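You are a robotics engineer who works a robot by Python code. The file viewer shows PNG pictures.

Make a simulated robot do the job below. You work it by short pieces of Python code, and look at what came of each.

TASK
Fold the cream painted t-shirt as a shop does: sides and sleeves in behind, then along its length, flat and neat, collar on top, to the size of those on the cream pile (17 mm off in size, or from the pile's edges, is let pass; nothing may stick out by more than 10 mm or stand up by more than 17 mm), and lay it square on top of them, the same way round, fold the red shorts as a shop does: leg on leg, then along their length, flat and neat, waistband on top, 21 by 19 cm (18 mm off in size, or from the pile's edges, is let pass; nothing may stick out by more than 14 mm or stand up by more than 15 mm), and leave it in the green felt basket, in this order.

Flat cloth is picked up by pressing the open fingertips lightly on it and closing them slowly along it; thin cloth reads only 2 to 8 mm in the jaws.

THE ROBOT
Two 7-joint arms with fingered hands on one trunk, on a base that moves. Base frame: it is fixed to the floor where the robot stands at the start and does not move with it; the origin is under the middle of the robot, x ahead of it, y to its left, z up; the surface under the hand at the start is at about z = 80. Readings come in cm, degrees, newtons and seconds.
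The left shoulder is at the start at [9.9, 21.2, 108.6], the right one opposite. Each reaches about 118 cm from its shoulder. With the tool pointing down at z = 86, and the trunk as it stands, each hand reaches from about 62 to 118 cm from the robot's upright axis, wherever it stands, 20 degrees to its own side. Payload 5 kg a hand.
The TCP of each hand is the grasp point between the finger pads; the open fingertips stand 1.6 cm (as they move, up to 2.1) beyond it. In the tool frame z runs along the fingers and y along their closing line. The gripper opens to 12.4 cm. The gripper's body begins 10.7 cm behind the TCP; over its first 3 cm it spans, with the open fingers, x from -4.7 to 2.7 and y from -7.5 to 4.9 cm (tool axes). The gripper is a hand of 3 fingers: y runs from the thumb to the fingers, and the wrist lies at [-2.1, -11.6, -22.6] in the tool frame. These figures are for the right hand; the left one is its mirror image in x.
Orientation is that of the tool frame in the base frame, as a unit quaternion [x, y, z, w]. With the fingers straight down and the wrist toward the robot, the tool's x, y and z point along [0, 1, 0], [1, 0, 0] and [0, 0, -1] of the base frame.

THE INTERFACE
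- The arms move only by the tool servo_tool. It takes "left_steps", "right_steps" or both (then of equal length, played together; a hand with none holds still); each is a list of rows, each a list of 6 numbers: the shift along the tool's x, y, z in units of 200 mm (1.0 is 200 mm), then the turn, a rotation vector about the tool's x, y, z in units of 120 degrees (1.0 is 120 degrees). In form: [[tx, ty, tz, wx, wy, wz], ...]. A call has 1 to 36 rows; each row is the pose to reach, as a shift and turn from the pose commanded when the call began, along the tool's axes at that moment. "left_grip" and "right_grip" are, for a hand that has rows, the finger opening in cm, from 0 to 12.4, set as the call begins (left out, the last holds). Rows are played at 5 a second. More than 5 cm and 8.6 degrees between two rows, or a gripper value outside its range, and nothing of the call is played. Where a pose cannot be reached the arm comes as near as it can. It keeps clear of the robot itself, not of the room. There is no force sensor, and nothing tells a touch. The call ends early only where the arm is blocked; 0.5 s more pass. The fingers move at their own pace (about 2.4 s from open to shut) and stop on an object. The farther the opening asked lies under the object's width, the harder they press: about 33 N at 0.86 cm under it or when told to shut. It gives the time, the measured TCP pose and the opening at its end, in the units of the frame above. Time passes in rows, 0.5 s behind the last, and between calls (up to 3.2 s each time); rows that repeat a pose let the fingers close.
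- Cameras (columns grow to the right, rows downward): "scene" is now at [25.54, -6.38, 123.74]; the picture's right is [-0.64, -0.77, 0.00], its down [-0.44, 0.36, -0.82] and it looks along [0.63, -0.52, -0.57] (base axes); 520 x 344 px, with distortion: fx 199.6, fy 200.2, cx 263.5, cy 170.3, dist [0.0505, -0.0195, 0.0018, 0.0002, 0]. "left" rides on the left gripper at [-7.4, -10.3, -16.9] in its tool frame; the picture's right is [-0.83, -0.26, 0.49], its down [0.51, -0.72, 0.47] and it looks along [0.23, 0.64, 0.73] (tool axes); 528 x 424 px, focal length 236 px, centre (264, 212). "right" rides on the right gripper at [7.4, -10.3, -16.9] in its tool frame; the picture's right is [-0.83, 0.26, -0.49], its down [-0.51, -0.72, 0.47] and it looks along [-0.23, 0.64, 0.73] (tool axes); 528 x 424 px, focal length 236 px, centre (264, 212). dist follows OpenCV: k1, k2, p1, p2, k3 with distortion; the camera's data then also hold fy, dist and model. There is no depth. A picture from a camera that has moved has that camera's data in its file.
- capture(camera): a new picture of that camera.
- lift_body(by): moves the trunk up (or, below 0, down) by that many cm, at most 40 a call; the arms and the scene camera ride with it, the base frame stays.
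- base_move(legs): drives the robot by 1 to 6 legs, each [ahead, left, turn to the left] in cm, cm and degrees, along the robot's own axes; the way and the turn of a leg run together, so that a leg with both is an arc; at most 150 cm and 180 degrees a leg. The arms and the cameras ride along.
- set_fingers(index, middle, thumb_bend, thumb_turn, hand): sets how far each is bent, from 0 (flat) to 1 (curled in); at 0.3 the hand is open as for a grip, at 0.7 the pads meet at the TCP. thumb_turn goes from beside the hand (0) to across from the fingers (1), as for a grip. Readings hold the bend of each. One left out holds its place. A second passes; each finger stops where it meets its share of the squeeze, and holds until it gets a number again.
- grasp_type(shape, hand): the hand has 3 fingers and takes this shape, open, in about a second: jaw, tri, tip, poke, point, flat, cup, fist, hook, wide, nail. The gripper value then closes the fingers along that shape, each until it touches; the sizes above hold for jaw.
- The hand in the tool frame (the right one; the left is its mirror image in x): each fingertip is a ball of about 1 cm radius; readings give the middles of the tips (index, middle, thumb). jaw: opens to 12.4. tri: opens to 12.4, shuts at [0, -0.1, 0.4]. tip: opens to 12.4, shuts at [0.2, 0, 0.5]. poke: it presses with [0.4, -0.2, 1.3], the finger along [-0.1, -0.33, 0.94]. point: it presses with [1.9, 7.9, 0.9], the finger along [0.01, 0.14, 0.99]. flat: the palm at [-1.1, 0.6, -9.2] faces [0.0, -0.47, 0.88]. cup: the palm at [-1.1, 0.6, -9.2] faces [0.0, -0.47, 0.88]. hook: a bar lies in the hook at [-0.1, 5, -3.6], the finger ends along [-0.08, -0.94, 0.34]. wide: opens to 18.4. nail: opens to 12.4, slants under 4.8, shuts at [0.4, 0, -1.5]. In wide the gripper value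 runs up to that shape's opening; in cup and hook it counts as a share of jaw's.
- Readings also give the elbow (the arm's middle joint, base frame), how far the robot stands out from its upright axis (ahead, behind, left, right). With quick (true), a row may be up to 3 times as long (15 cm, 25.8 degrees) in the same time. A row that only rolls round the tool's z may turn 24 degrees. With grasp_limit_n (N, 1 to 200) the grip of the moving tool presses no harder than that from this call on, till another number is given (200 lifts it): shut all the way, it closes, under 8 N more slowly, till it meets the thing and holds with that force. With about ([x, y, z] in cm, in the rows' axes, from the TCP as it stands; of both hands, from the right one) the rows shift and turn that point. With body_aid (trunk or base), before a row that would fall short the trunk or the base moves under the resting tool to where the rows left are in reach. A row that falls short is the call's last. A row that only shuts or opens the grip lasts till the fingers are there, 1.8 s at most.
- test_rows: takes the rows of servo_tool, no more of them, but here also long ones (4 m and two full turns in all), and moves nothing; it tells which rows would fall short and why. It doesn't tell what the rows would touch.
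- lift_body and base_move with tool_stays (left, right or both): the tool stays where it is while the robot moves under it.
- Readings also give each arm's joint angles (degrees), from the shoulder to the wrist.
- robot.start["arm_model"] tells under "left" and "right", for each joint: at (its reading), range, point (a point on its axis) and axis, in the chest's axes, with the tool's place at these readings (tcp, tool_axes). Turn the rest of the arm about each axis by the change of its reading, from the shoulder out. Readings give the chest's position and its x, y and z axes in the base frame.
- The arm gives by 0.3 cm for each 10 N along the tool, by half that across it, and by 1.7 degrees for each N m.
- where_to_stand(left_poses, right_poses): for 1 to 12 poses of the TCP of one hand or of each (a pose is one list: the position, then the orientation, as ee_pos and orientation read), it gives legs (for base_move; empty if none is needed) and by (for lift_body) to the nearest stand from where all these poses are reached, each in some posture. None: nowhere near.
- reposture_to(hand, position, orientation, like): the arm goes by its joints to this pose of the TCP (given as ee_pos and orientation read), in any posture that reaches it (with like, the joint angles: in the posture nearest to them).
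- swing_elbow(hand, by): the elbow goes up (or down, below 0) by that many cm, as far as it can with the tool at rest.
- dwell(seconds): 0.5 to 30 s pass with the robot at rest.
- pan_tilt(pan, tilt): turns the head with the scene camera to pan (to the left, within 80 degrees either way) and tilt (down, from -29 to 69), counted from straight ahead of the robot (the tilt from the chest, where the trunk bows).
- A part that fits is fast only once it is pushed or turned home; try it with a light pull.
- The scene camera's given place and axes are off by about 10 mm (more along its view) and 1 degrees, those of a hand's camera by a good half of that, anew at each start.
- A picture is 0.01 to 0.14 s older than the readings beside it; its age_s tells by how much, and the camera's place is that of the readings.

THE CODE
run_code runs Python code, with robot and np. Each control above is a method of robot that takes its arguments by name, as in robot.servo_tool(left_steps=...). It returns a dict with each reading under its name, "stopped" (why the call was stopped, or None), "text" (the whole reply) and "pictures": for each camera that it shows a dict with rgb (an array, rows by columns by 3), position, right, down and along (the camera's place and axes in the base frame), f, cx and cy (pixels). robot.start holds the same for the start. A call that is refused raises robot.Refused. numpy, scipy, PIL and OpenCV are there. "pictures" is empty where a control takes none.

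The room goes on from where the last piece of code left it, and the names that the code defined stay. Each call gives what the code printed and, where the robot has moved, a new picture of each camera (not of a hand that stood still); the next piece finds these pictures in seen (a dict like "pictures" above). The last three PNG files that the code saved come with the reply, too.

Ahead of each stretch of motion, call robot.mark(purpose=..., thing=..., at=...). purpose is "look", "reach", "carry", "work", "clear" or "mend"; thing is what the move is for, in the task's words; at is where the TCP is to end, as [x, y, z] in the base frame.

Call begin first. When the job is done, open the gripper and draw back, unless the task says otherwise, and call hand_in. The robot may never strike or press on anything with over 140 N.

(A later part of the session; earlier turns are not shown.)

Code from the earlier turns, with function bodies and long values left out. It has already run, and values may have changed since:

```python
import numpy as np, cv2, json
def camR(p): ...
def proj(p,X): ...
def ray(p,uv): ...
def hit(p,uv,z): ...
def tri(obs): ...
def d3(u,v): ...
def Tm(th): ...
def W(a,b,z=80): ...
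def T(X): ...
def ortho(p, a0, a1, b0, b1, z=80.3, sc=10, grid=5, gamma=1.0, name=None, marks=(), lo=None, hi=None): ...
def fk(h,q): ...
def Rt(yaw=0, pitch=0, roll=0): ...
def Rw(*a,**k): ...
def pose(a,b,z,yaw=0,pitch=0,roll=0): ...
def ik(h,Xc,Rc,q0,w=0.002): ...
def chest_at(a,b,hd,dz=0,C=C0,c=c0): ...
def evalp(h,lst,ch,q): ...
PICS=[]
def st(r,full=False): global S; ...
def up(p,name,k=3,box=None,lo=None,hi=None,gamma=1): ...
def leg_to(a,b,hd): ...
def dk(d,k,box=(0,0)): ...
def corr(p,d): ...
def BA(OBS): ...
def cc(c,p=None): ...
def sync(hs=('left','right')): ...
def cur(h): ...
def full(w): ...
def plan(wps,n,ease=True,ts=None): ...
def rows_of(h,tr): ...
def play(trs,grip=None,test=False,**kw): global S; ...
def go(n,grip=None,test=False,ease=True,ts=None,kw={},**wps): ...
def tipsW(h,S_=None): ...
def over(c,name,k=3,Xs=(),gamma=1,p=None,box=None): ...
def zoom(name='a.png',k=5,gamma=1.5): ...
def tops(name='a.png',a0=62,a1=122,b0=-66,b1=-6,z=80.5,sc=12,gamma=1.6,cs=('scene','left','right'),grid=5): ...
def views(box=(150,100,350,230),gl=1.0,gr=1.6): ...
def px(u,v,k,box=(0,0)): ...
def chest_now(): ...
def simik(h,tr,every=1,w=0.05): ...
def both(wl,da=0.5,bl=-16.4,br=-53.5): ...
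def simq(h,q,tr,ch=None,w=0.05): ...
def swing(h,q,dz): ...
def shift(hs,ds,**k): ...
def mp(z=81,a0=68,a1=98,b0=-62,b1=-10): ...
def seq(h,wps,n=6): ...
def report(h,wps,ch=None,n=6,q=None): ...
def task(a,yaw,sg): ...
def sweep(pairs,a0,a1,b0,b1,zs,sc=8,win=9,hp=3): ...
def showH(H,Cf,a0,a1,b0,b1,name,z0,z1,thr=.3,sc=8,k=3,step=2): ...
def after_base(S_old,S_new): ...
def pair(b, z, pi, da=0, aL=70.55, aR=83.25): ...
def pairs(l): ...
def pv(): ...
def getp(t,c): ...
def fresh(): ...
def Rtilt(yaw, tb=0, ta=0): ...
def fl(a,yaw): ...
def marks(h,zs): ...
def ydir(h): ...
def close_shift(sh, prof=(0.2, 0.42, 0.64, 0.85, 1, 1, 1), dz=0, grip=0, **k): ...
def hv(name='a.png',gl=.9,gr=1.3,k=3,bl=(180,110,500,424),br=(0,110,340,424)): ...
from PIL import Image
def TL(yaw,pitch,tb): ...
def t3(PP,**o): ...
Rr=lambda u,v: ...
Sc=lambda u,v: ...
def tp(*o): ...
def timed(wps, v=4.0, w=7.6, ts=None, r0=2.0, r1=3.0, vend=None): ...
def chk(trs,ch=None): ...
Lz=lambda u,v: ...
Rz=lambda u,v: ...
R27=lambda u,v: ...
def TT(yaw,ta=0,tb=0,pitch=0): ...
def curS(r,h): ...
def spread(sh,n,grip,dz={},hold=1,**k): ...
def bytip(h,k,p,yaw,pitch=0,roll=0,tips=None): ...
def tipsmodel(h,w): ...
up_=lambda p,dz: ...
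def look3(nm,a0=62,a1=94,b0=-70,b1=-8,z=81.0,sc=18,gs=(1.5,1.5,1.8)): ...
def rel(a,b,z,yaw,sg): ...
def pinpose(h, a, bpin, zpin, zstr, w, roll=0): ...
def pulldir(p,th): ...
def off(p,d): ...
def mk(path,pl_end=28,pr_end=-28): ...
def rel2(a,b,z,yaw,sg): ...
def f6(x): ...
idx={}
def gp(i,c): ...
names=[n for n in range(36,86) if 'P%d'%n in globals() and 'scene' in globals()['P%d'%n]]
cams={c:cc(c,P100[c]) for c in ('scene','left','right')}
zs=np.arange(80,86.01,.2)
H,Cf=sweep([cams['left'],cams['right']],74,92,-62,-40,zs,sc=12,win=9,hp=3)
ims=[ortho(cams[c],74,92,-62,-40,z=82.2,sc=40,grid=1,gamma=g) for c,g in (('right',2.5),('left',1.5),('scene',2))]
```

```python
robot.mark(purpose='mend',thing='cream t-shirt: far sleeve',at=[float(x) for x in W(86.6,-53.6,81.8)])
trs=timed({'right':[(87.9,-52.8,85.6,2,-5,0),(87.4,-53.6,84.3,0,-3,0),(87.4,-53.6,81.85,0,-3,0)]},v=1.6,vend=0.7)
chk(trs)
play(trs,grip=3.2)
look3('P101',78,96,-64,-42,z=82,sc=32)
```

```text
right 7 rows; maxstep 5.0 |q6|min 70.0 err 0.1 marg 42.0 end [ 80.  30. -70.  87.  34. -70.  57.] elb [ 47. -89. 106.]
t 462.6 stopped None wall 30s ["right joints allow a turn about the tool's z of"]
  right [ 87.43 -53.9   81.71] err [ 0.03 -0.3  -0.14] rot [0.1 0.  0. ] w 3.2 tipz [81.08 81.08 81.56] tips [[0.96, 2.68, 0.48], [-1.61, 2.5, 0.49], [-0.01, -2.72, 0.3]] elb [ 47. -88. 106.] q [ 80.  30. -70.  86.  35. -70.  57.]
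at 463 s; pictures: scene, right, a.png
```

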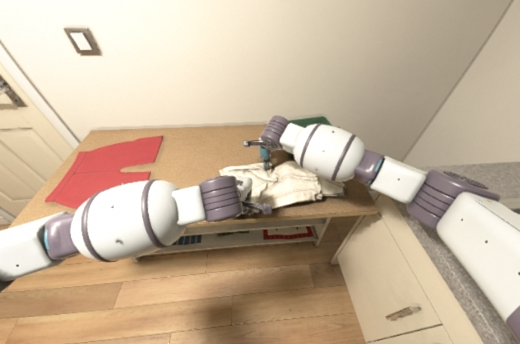

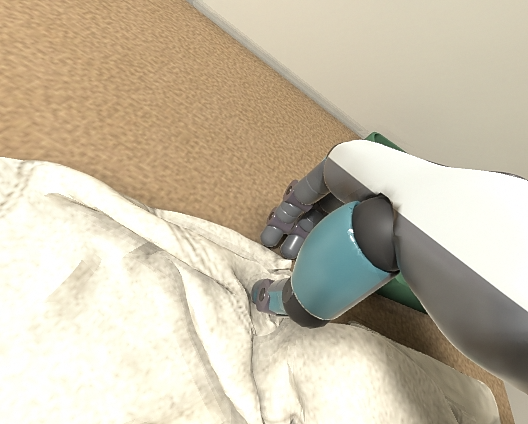

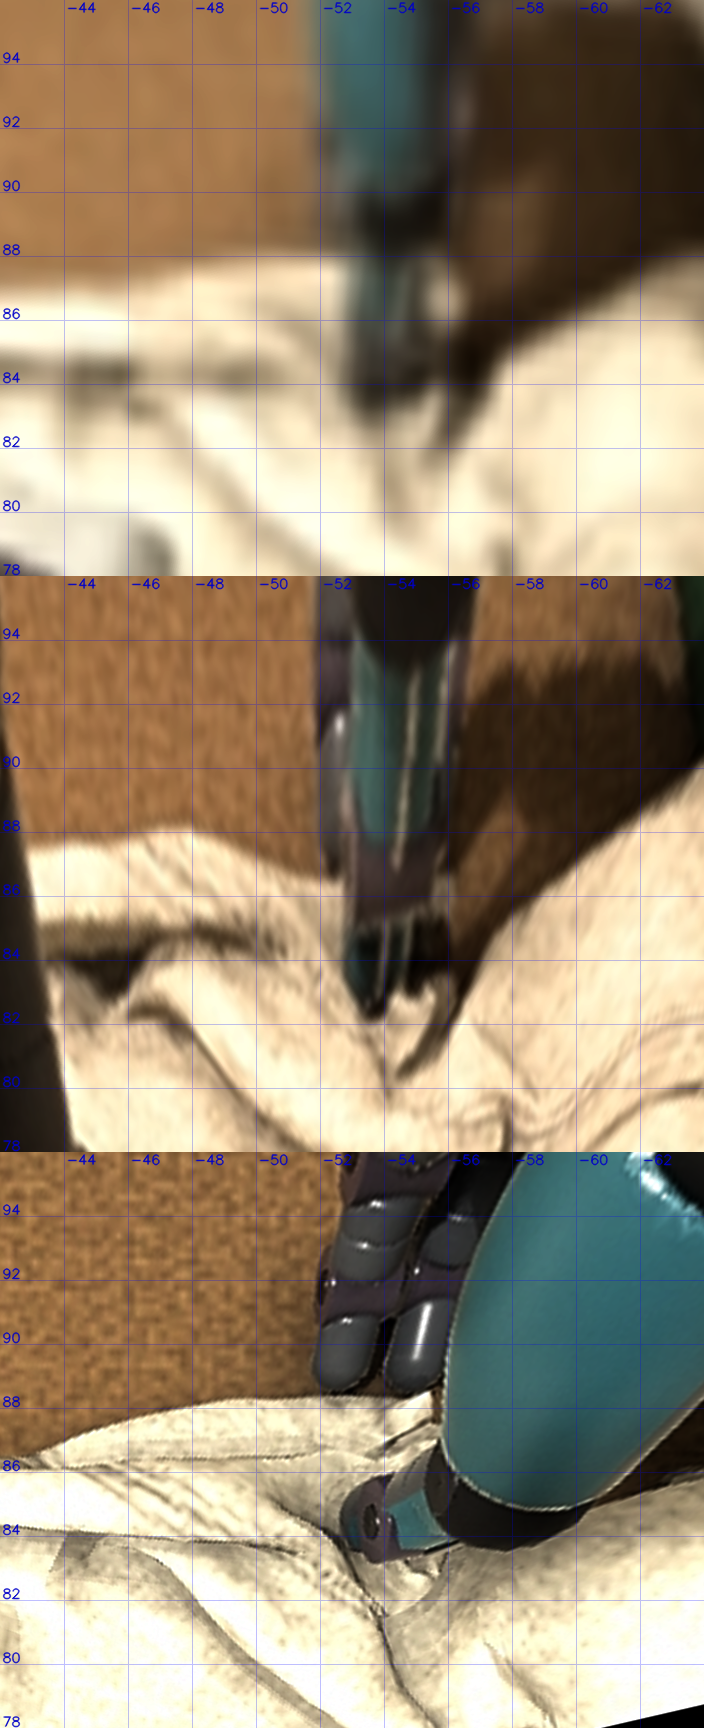

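```python
c0=cur('right')
rows=[c0+np.array([-0.9*f,0.3*f,-0.08*f,0,3*f,0]) for f in (.25,.5,.75,1,1,1,1)]
play({'right':rows},grip=0)
trs=timed({'right':[(86.9,-53.0,83.5,3,0,0),(88.6,-51.6,85.5,10,0,0)]},v=1.4)
play(trs)
look3('P102',74,100,-64,-34,z=82,sc=24)
```

```text
t 464.4 stopped None wall 33s ["right joints allow a turn about the tool's z of"]
  right [ 86.58 -53.34  81.91] err [ 0.08 -0.04  0.14] rot [ 0.2 -0.1  0. ] w 0.0 tipz [81.27 81.34 81.49] tips [[0.96, 0.45, 0.64], [-1.57, 0.43, 0.57], [-0.03, -1.47, 0.43]] elb [ 47. -89. 106.] q [ 79.  31. -71.  90.  30. -70.  60.]
t 466.1 stopped None wall 45s ["right joints allow a turn about the tool's z of"]
  right [ 88.62 -51.59  85.53] err [0.02 0.01 0.03] rot [-0.1 -0.2 -0.1] w 0.0 tipz [85.08 85.03 85.2 ] tips [[1.05, 0.42, 0.45], [-1.74, 0.1, 0.51], [0.12, -1.4, 0.33]] elb [ 48. -88. 108.] q [ 82.  30. -70.  87.  38. -65.  47.]
at 466 s; pictures: scene, right, a.png
```

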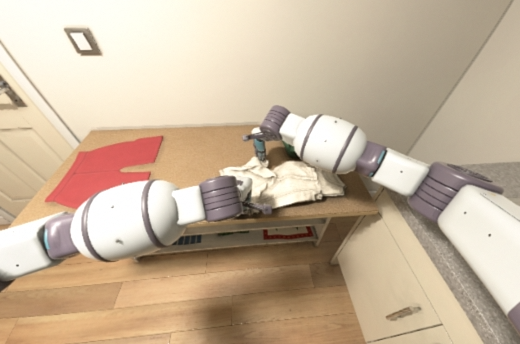

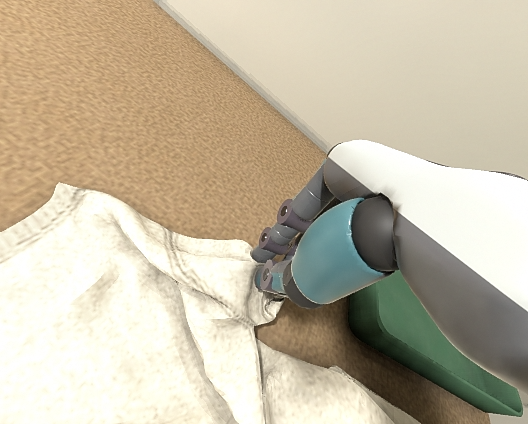

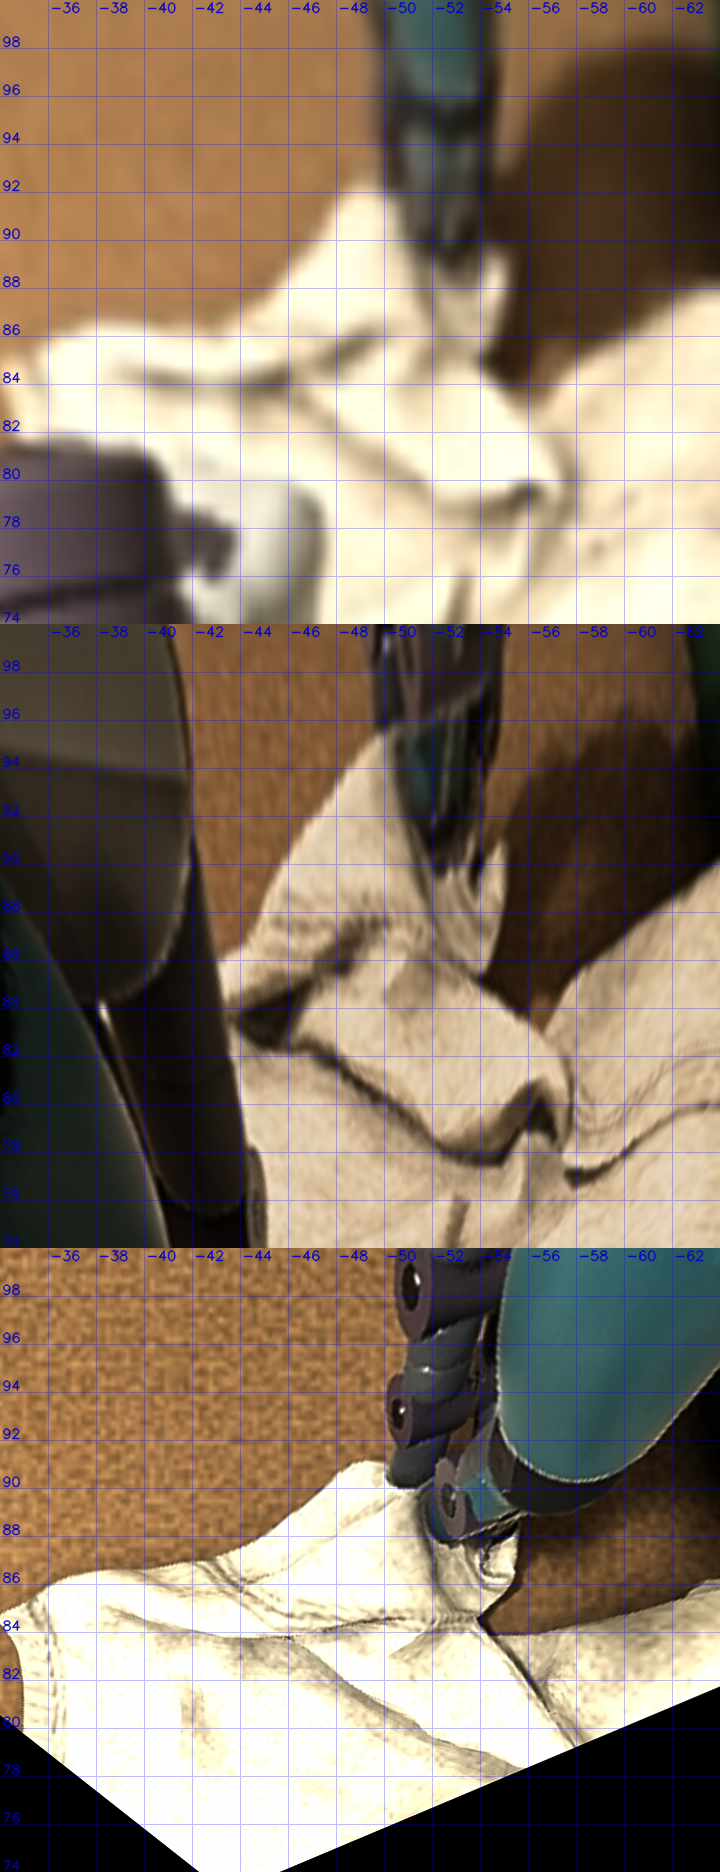

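```python
trs=timed({'left':[(60.5,-44.6,86.2,-28,-3,0),(57.3,-45.0,86.3,-45,-8,0)],'right':[(93.5,-48.5,86.2,32,-4,0),(97.6,-45.6,86.3,52,-8,0)]},v=1.8,w=5.5,vend=0.7)
chk(trs); play(trs,test=True)
```

```text
left 11 rows; maxstep 5.0 |q6|min 68.0 err 0.1 marg 18.0 end [ 83.  44. -83. 126.  47. -68.  39.] elb [ 42.   5. 111.]
right 11 rows; maxstep 9.0 |q6|min 58.0 err 0.2 marg 35.0 end [ 92.  12. -68.  47.  74. -62. -23.] elb [ 55. -74. 113.]
every row is in reach
left fingertips at the last pose, as now bent (base frame): [[34.2, -65.4, 85.9], [36.1, -63.9, 85.9], [34.2, -63.4, 86.1]]
right fingertips at the last pose, as now bent (base frame): [[71.1, -79.7, 85.7], [72.2, -82.3, 85.8], [70.0, -81.5, 86.1]]
at 466 s; pictures: scene
```

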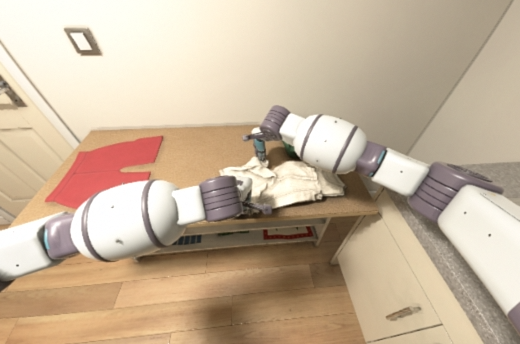

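```python
robot.mark(purpose='mend',thing='cream t-shirt: spread the sleeves',at=[float(x) for x in W(97.6,-45.6,86.3)])
play(trs)
look3('P103',52,104,-84,-24,z=83,sc=13)
```

```text
t 468.8 stopped None wall 69s ["left joints allow a turn about the tool's z of", "right joints allow a turn about the tool's z of"]
  left [ 57.26 -45.1   86.33] err [-0.04 -0.1   0.03] rot [ 0.1 -0.2  0. ] w 0.0 tipz [85.83 85.79 86.05] tips [[-0.65, 1.03, 0.36], [1.61, 0.32, 0.49], [-0.1, -0.81, 0.4]] elb [ 42.   5. 111.] q [ 84.  44. -83. 126.  48. -68.  39.]
  right [ 97.55 -45.69  86.16] err [-0.05 -0.09 -0.14] rot [-0.1 -0.2  0.1] w 0.0 tipz [85.65 85.75 85.94] tips [[1.05, 0.42, 0.45], [-1.65, 0.03, 0.41], [0.02, -1.26, 0.4]] elb [ 55. -74. 113.] q [ 92.  12. -69.  48.  75. -61. -23.]
at 469 s; pictures: scene, right, left
```

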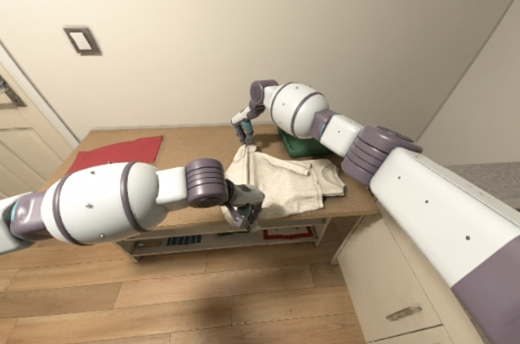

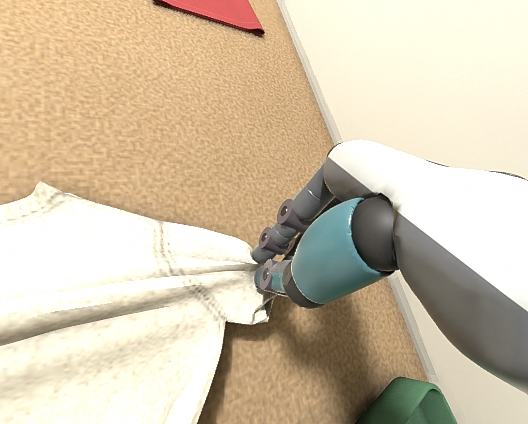

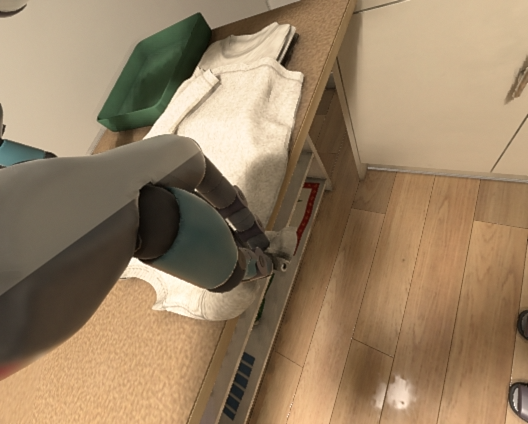

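View /workdir/runs/start0/a.png

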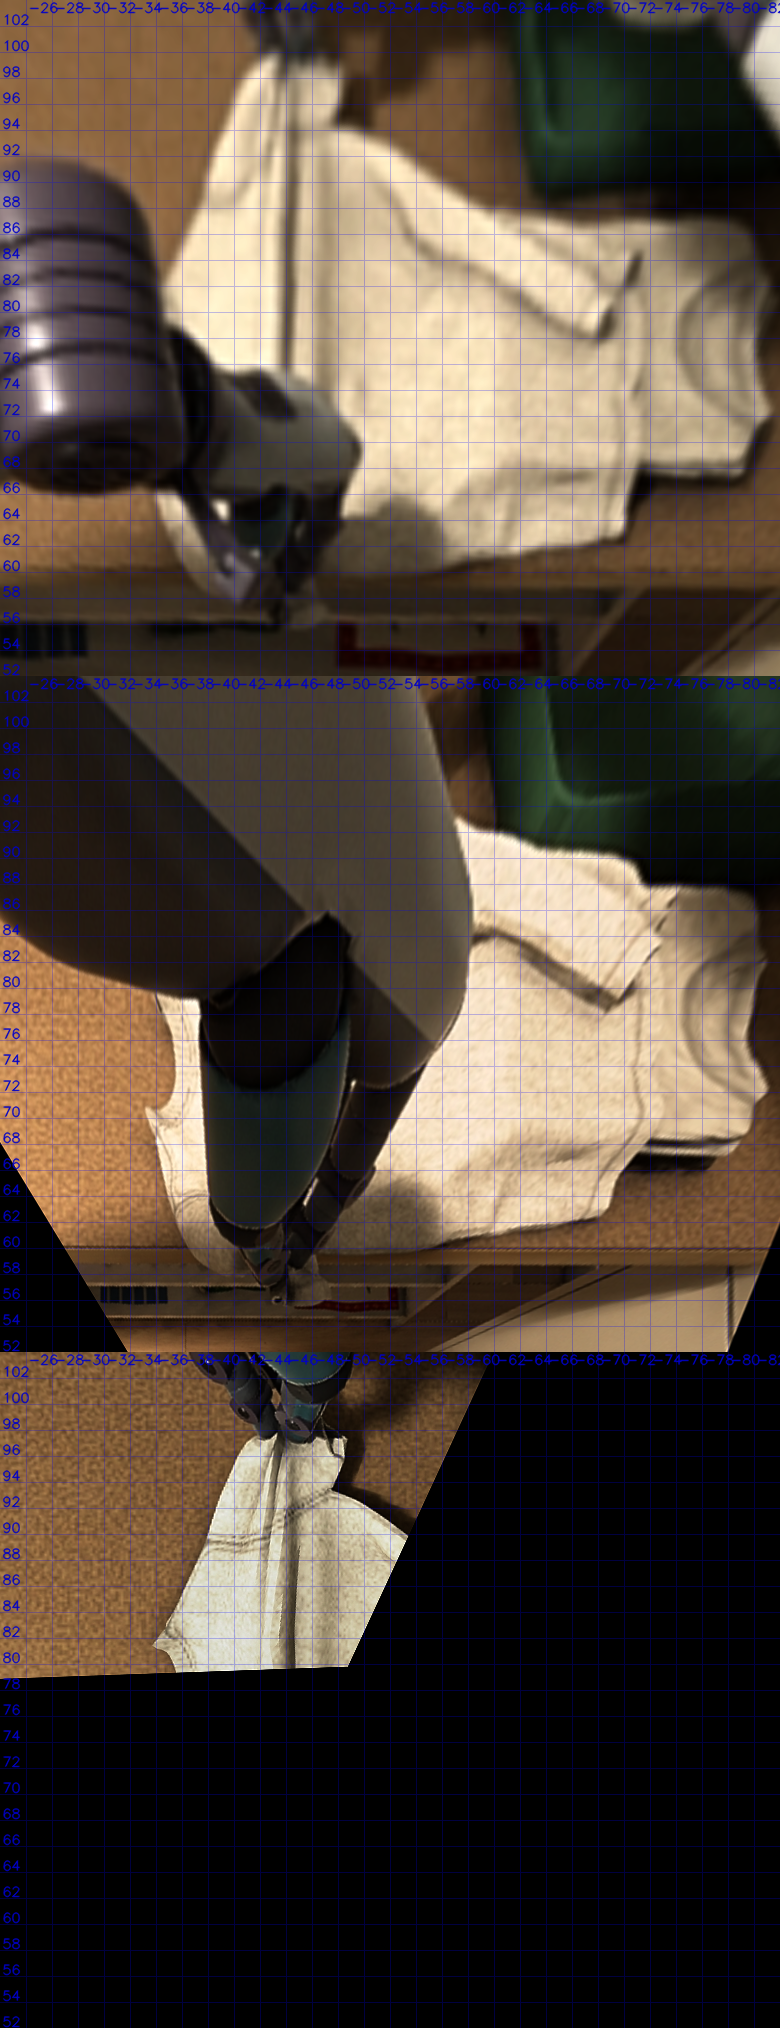

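```python
over('left','b.png',4,gamma=1.8,p=P103['left'],box=(80,0,400,340))
over('scene','c.png',8,gamma=2.0,p=P103['scene'],box=(200,120,370,240))
```

```text
at 469 s; pictures: b.png, c.png
```

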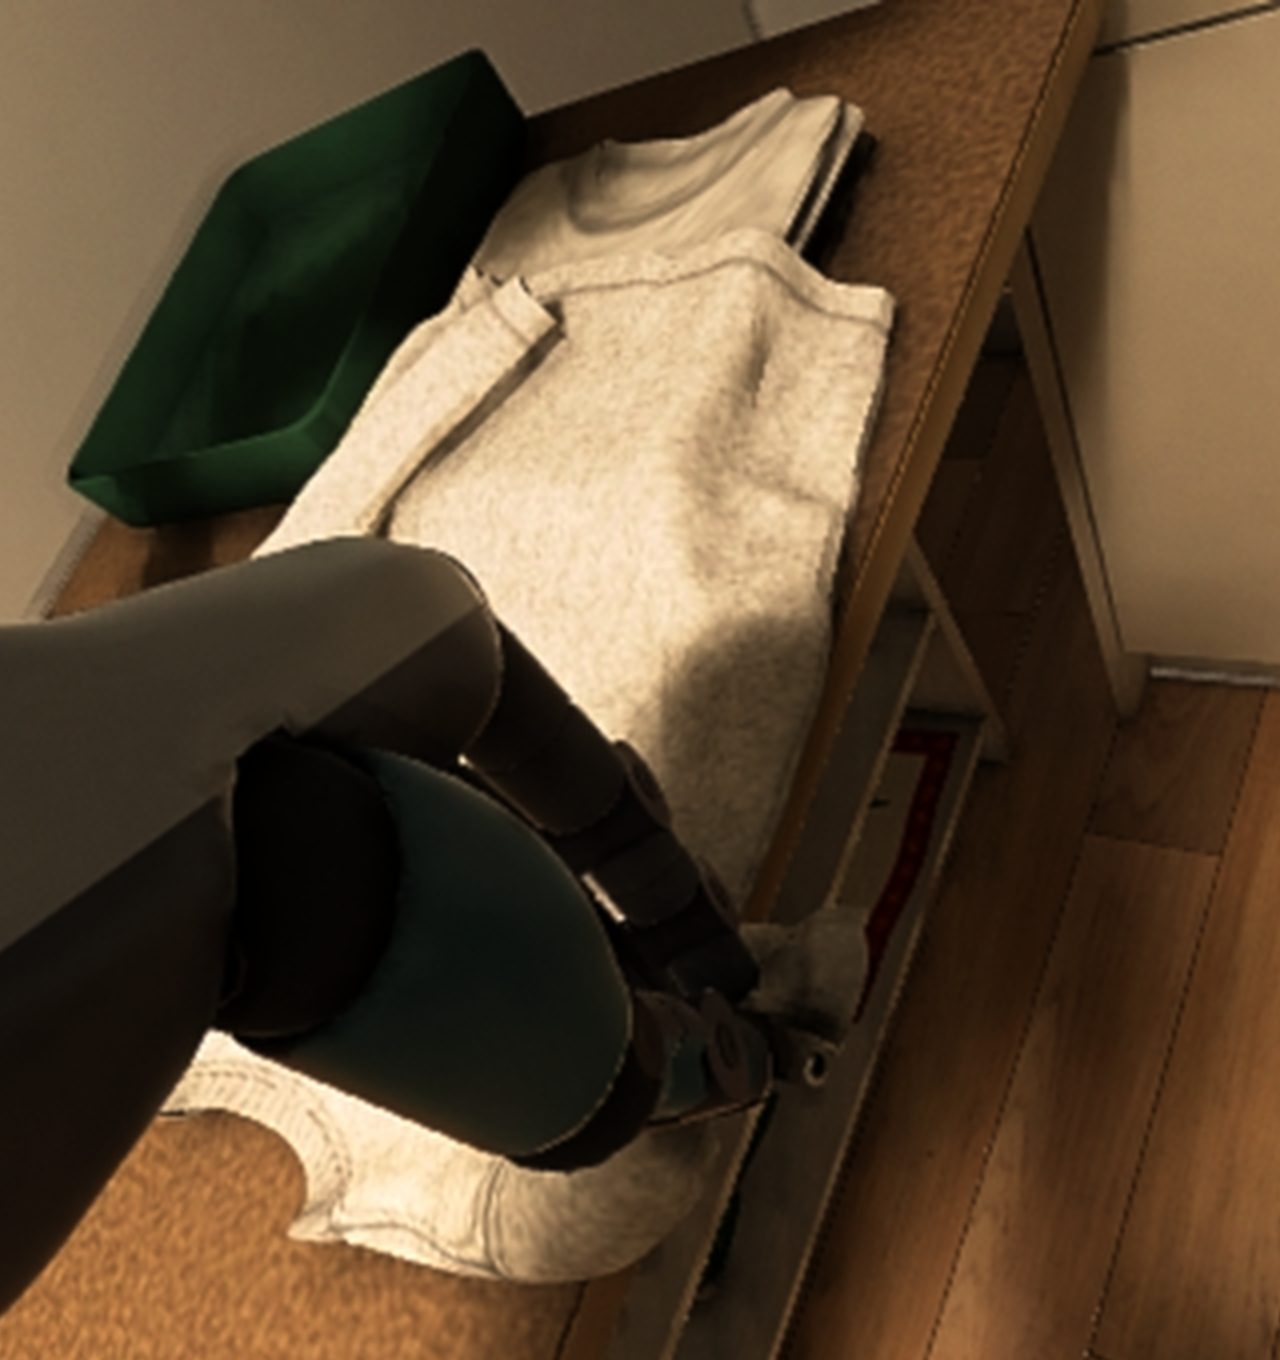

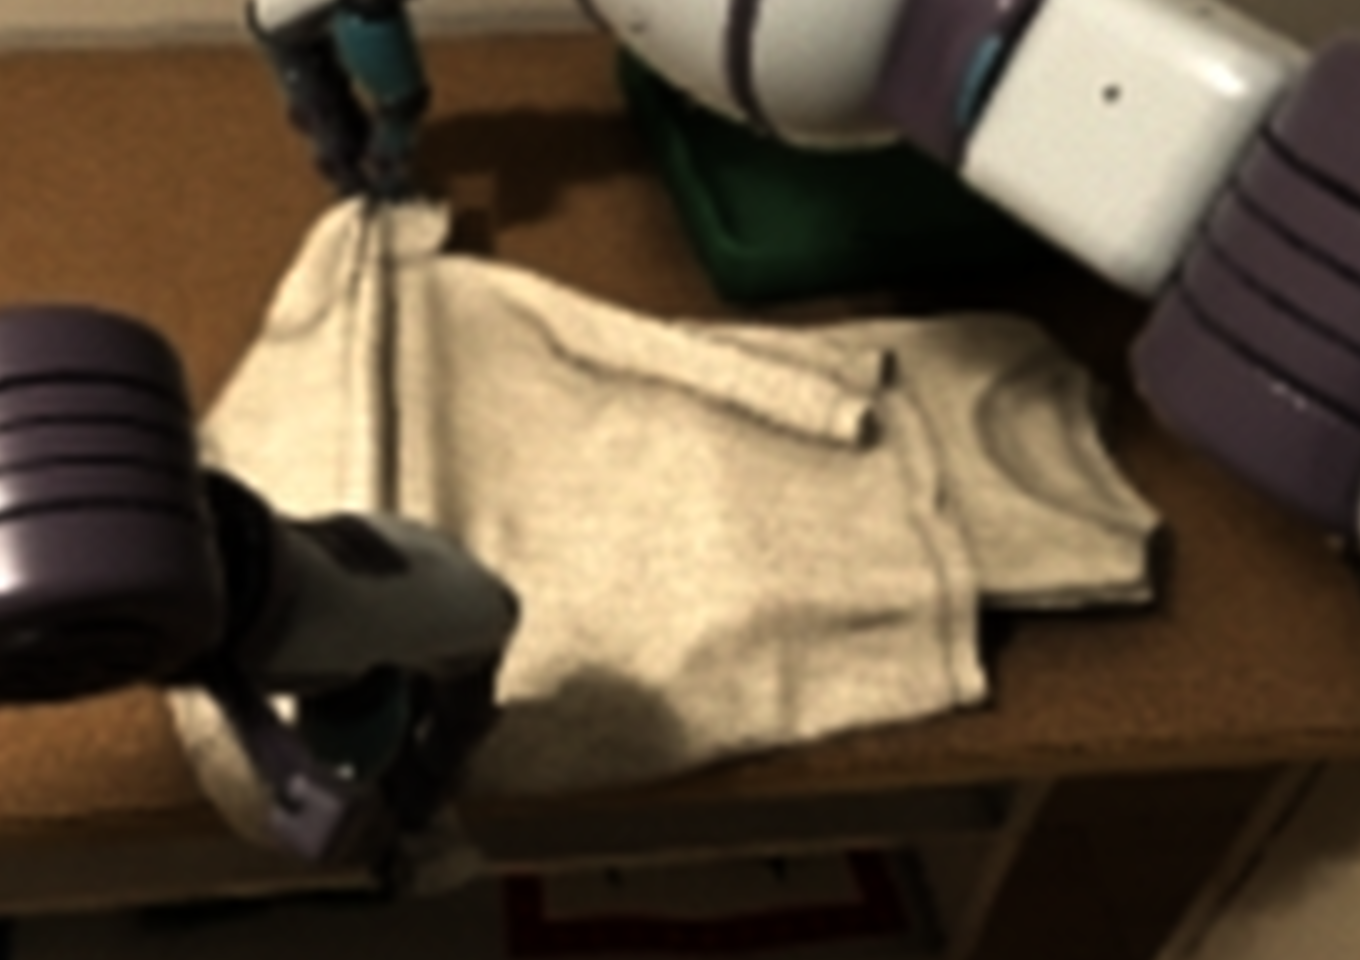

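```python
cams={c:cc(c,P103[c]) for c in ('scene','left','right')}
for c in cams: print(c,T(np.array(cams[c]['position'])).round(1))
bl=(80,0); bs=(200,120)
print('far tip',tp((P103,'right',(40.5,182.5)),(P103,'scene',px(198,436,8,bs))))
print('near hem corner',tp((P103,'left',px(890,292,4,bl)),(P103,'scene',px(985,698,8,bs))))
print('far flap corner',tp((P103,'left',px(560,322,4,bl)),(P103,'scene',px(866,440,8,bs))))
print('far hem fold',tp((P103,'left',px(474,268,4,bl)),(P103,'scene',px(888,348,8,bs))))
print('armpit far',tp((P103,'right',(226,321)),(P103,'scene',px(438,255,8,bs))))
for z in (80.4,81.5,82.5): print(z,'near tip',T(hit(cams['left'],px(288,1236,4,bl),z)).round(1),'far tip',T(hit(cams['right'],(40.5,182.5),z)).round(1))
over('right','b.png',4,gamma=2.5,p=P103['right'],box=(0,140,340,424))
```

```text
scene [ 25.3 -46.9 142.8]
left [ 46.2 -44.6 104.7]
right [ 86.6 -47.2 104.5]
far tip ([81.41, -36.27, 83.06], [[-1.1, 4.4], [-0.8, -0.4]])
near hem corner ([63.95, -72.53, 81.32], [[0.5, 0.1], [-0.1, -0.2]])
far flap corner ([77.02, -69.87, 84.32], [[-0.6, 0.1], [0.2, 0.2]])
far hem fold ([81.92, -71.93, 85.81], [[-0.3, 0.1], [0.1, 0.1]])
armpit far ([93.18, -49.44, 83.89], [[0.0, 0.0], [-0.0, -0.0]])
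80.4 near tip [ 73.7 -34.   80.4] far tip [ 80.8 -34.5  80.4]
81.5 near tip [ 72.4 -34.5  81.5] far tip [ 81.1 -35.1  81.5]
82.5 near tip [ 71.3 -34.9  82.5] far tip [ 81.3 -35.6  82.5]
at 469 s; pictures: b.png
```

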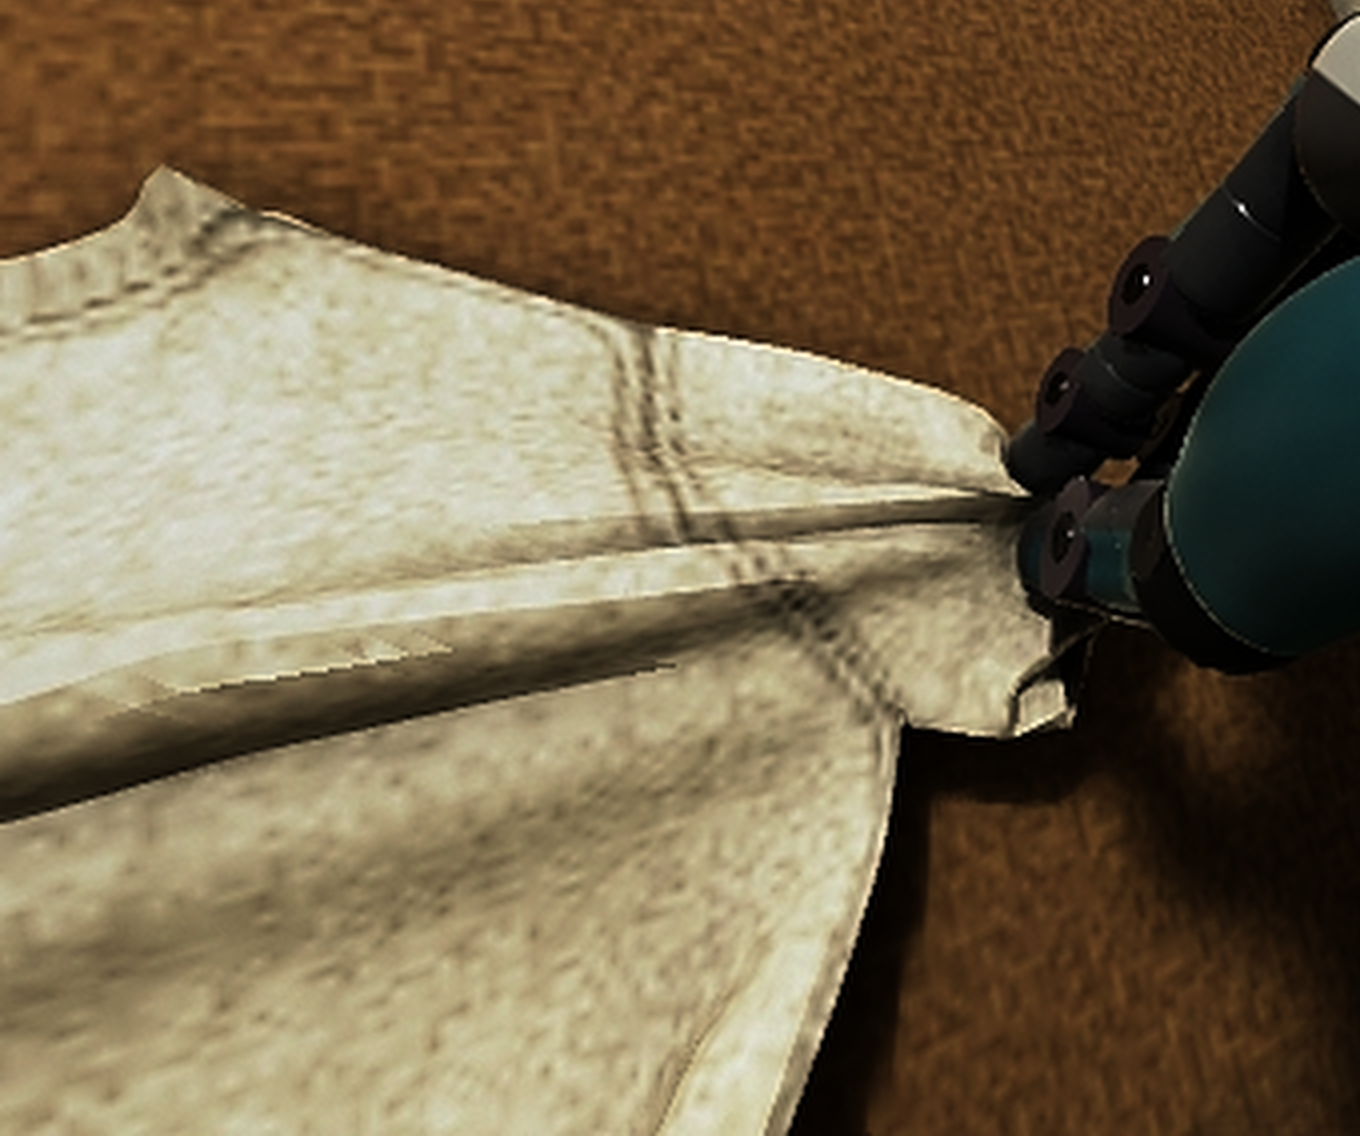

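```python
from scipy.spatial import cKDTree
def hand_spheres(h,w=0):
    s=1 if h=='right' else -1; y=1+w/2; L=[]
    def seg(p,q,r0,r1,n=6):
        for t in np.linspace(0,1,n): L.append(np.r_[np.array(p)*(1-t)+np.array(q)*t,r0*(1-t)+r1*t])
    for x in (.85,-1.6):
        seg((x,y,.5),(x,max(y,2.5)+.6,-5),1,1.15); seg((x,max(y,2.5)+.6,-5),(x,3.4,-10.7),1.15,1.3)
    seg((0,-y,.35),(0,-max(y,2.5)-1,-4),1,1.4); seg((0,-max(y,2.5)-1,-4),(.3,-5,-10.7),1.6,2.3)
    for x in (-2.2,.3):
        seg((x,2.5,-12),(x,-5,-13),2.4,2.5); seg((x,1,-14),(x,-8,-19),2.5,2.8)
    seg((-2.1,-9,-20),(-2.1,-11.6,-22.6),4.5,5,3)
    seg((7.4,-10.3,-16.9),(7.4,-11,-18),2.3,2.3,2); seg((7.4,-11,-18),(2,-10,-20),1,1,4)
    L=np.array(L); L[:,0]*=s; return L
def hand_world(h,pose,w=0):
    L=hand_spheres(h,w); pose=full(pose); return np.array(pose[:3])+L[:,:3]@Rt(*pose[3:]).T, L[:,3]
def clear2(pl,pr,wl=0,wr=0):
    A,ra=hand_world('left',pl,wl); B,rb=hand_world('right',pr,wr)
    return (np.linalg.norm(A[:,None]-B[None],axis=2)-ra[:,None]-rb[None]).min()
def clr(trs,wl=0,wr=0):
    n=len(next(iter(trs.values())))
    Ls=trs.get('left',[cur('left')]*n); Rs=trs.get('right',[cur('right')]*n)
    print('hand clearance',np.round([clear2(a,b,wl,wr) for a,b in zip(Ls,Rs)],1).min())
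print(clear2((70.7,-70,87,-90,0,0),(82.5,-70,87,90,0,0)))
print(Rt(-45,0,15)[:,2],Rt(-45,10,0)[:,2],Rt(90,0,-30)[:,2])
trs=timed({'left':[(57.8,-47.3,83.4,-45,0,6),(57.9,-47.4,83.0,-45,6,10),(57.9,-47.4,83.0,-45,10,14),(57.9,-47.4,83.0,-45,10,14)],
 'right':[(96.6,-48,85.2,58,-8,-6),(91.5,-48,89.5,70,-6,-16),(83,-48,90.6,84,-2,-27),(75.2,-48,85.2,92,0,-33)]},v=2.0,w=5.5,vend=0.8,ts=[.22,.45,.72,1])
chk(trs); clr(trs); print(trs['right'].round(1)); print(trs['left'].round(1)[::3])
```

```text
4.295746896961244
[ 0.1830127   0.1830127  -0.96592583] [ 0.1227878  -0.1227878  -0.98480775] [ 5.00000000e-01 -1.11022302e-16 -8.66025404e-01]
left 19 rows; maxstep 6.0 |q6|min 65.0 err 0.1 marg 13.0 end [ 73.  43. -86. 131.   9. -66.  47.] elb [ 39.   5. 105.]
right 19 rows; maxstep 6.0 |q6|min 41.0 err 0.1 marg 35.0 end [ 78.  43. -75. 108.  57. -41. -38.] elb [ 42. -97. 108.]
hand clearance 4.5
[[ 97.6 -45.9  86.   52.3  -8.   -0.4]
 [ 97.4 -46.8  85.5  53.6  -8.   -1.8]
 [ 97.1 -47.7  85.2  55.8  -8.   -3.9]
 [ 96.2 -48.   85.4  59.3  -7.9  -7.2]
 [ 94.9 -48.   86.8  62.8  -7.4 -10.1]
 [ 93.5 -48.   88.2  65.8  -6.9 -12.6]
 [ 91.9 -48.   89.3  69.1  -6.2 -15.3]
 [ 90.1 -48.   89.8  72.8  -5.3 -18.2]
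 [ 88.1 -48.   90.2  76.2  -4.3 -21. ]
 [ 86.2 -48.   90.4  79.4  -3.4 -23.5]
 [ 84.2 -48.   90.6  82.4  -2.5 -25.7]
 [ 82.3 -48.   90.5  84.9  -1.8 -27.7]
 [ 80.4 -48.   89.9  87.1  -1.2 -29.4]
 [ 78.8 -48.   88.8  88.9  -0.7 -30.7]
 [ 77.3 -48.   87.5  90.3  -0.4 -31.8]
 [ 76.2 -48.   86.4  91.3  -0.2 -32.5]
 [ 75.6 -48.   85.7  91.7  -0.1 -32.8]
 [ 75.3 -48.   85.3  91.9  -0.  -33. ]
 [ 75.2 -48.   85.2  92.    0.  -33. ]]
[[ 57.4 -45.3  85.9 -45.   -7.2   0.6]
 [ 57.8 -47.3  83.3 -45.    1.    6.7]
 [ 57.9 -47.4  83.  -45.    5.7   9.7]
 [ 57.9 -47.4  83.  -45.    9.2  13.1]
 [ 57.9 -47.4  83.  -45.   10.   14. ]
 [ 57.9 -47.4  83.  -45.   10.   14. ]
 [ 57.9 -47.4  83.  -45.   10.   14. ]]
at 469 s; pictures: none, as the robot has not moved
```

```python
r=play(trs,test=True)
if 'every row is in reach' in r['text']:
    robot.mark(purpose='work',thing='cream t-shirt: fold far side and sleeve in',at=[float(x) for x in W(75.2,-48,85.2)])
    play(trs)
    look3('P104',56,96,-80,-26,z=82,sc=16)
```

```text
every row is in reach
left fingertips at the last pose, as now bent (base frame): [[34.0, -67.9, 82.7], [35.8, -66.3, 83.1], [33.8, -65.9, 82.6]]
right fingertips at the last pose, as now bent (base frame): [[49.4, -73.5, 84.1], [51.4, -74.6, 85.8], [49.5, -75.4, 84.8]]
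t 473.0 stopped None wall 56s ["left joints allow a turn about the tool's z of", "right joints allow a turn about the tool's z of"]
  left [ 57.96 -47.43  83.14] err [ 0.06 -0.03  0.14] rot [0.1 0.1 0.2] w 0.0 tipz [82.82 83.18 82.6 ] tips [[-0.65, 1.03, 0.36], [1.7, 0.43, 0.46], [-0.1, -0.81, 0.4]] elb [ 39.   5. 105.] q [ 73.  43. -87. 130.   9. -66.  47.]
  right [ 75.24 -48.11  85.14] err [ 0.04 -0.11 -0.06] rot [ 0.4  0.4 -0. ] w 0.0 tipz [83.99 85.68 84.8 ] tips [[1.16, 0.46, 0.62], [-1.65, 0.03, 0.41], [0.02, -1.26, 0.4]] elb [ 42. -97. 108.] q [ 78.  43. -76. 107.  57. -41. -38.]
at 473 s; pictures: scene, right, left, a.png
```

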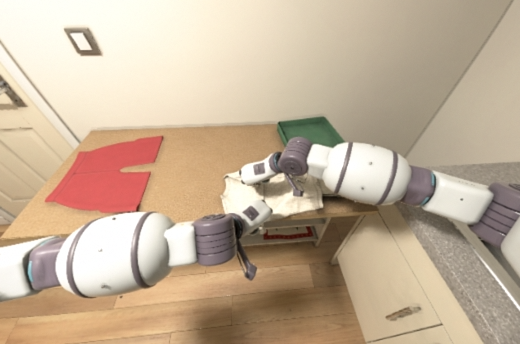

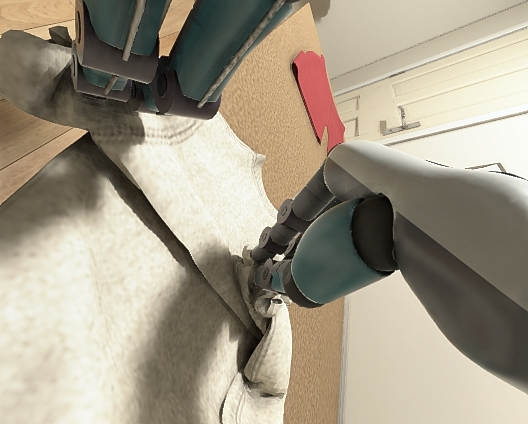

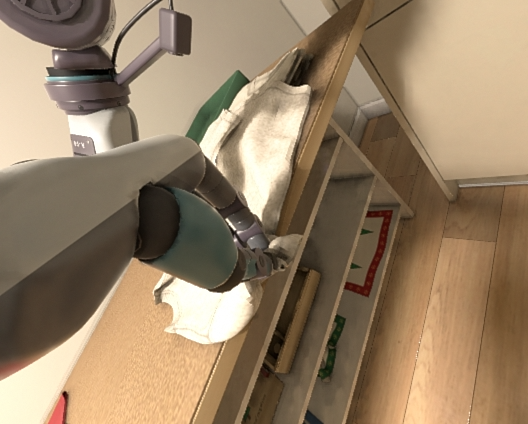

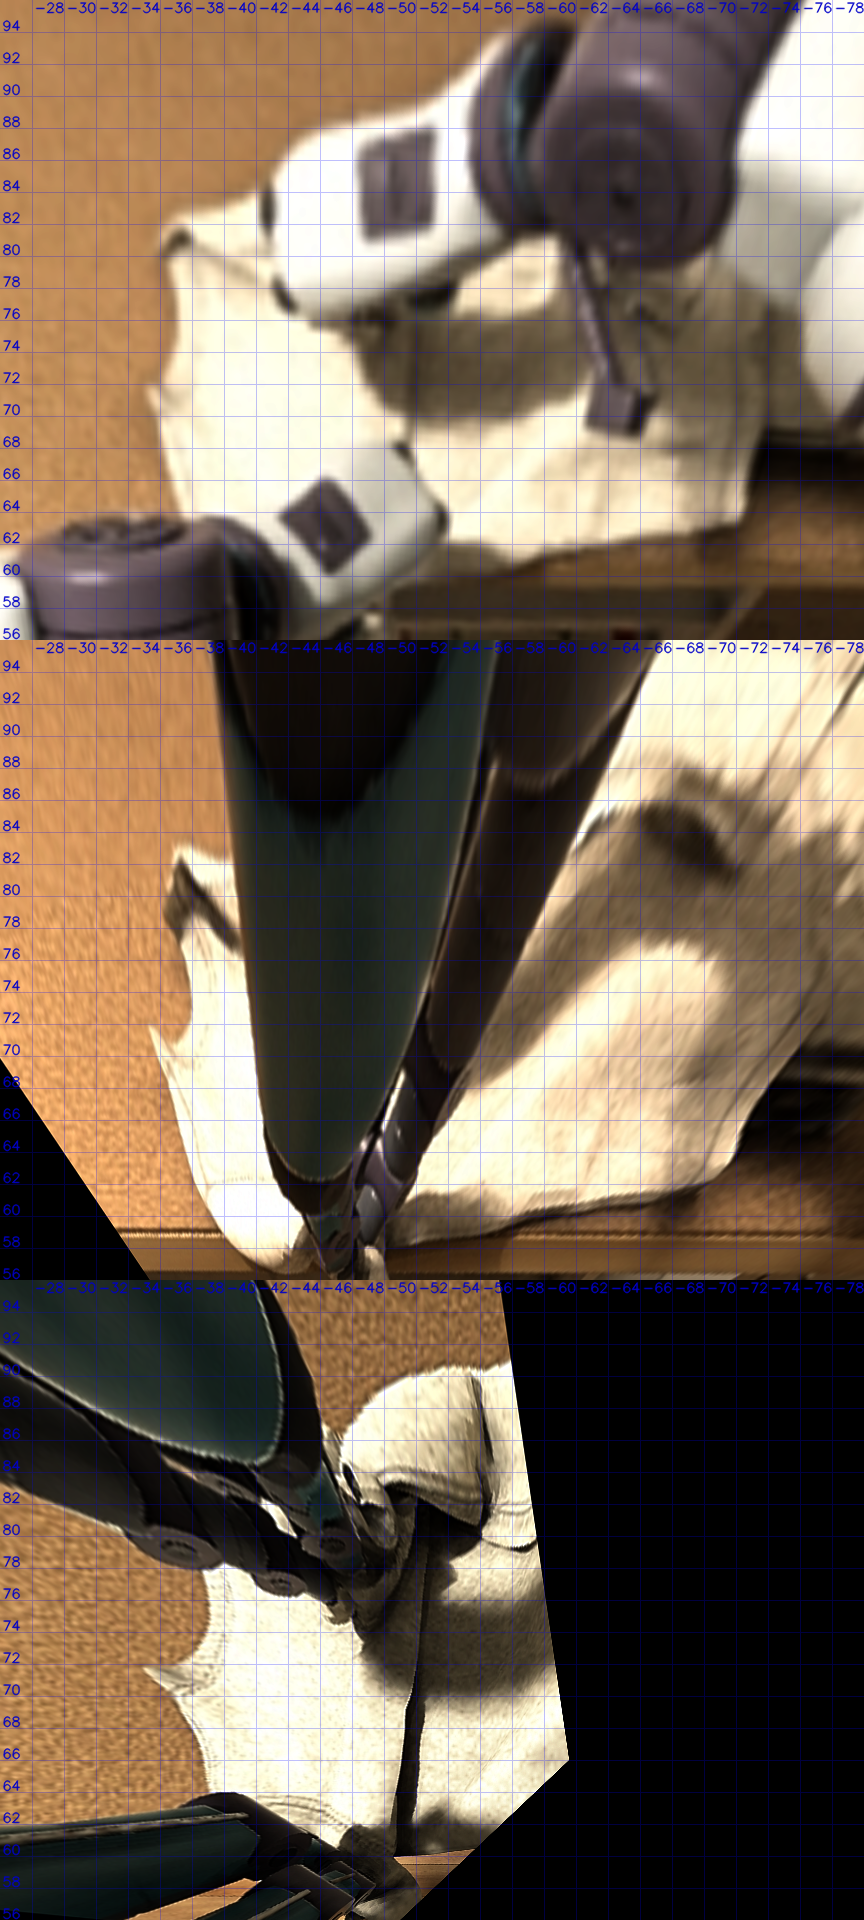

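```python
im=over('right',None,4,gamma=1.6,p=P104['right'],box=(0,0,360,424))
Image.fromarray(np.rot90(im,1).copy()).save('b.png')
over('scene','c.png',8,gamma=1.8,p=P104['scene'],box=(200,130,370,240))
```

```text
at 473 s; pictures: b.png, c.png
```

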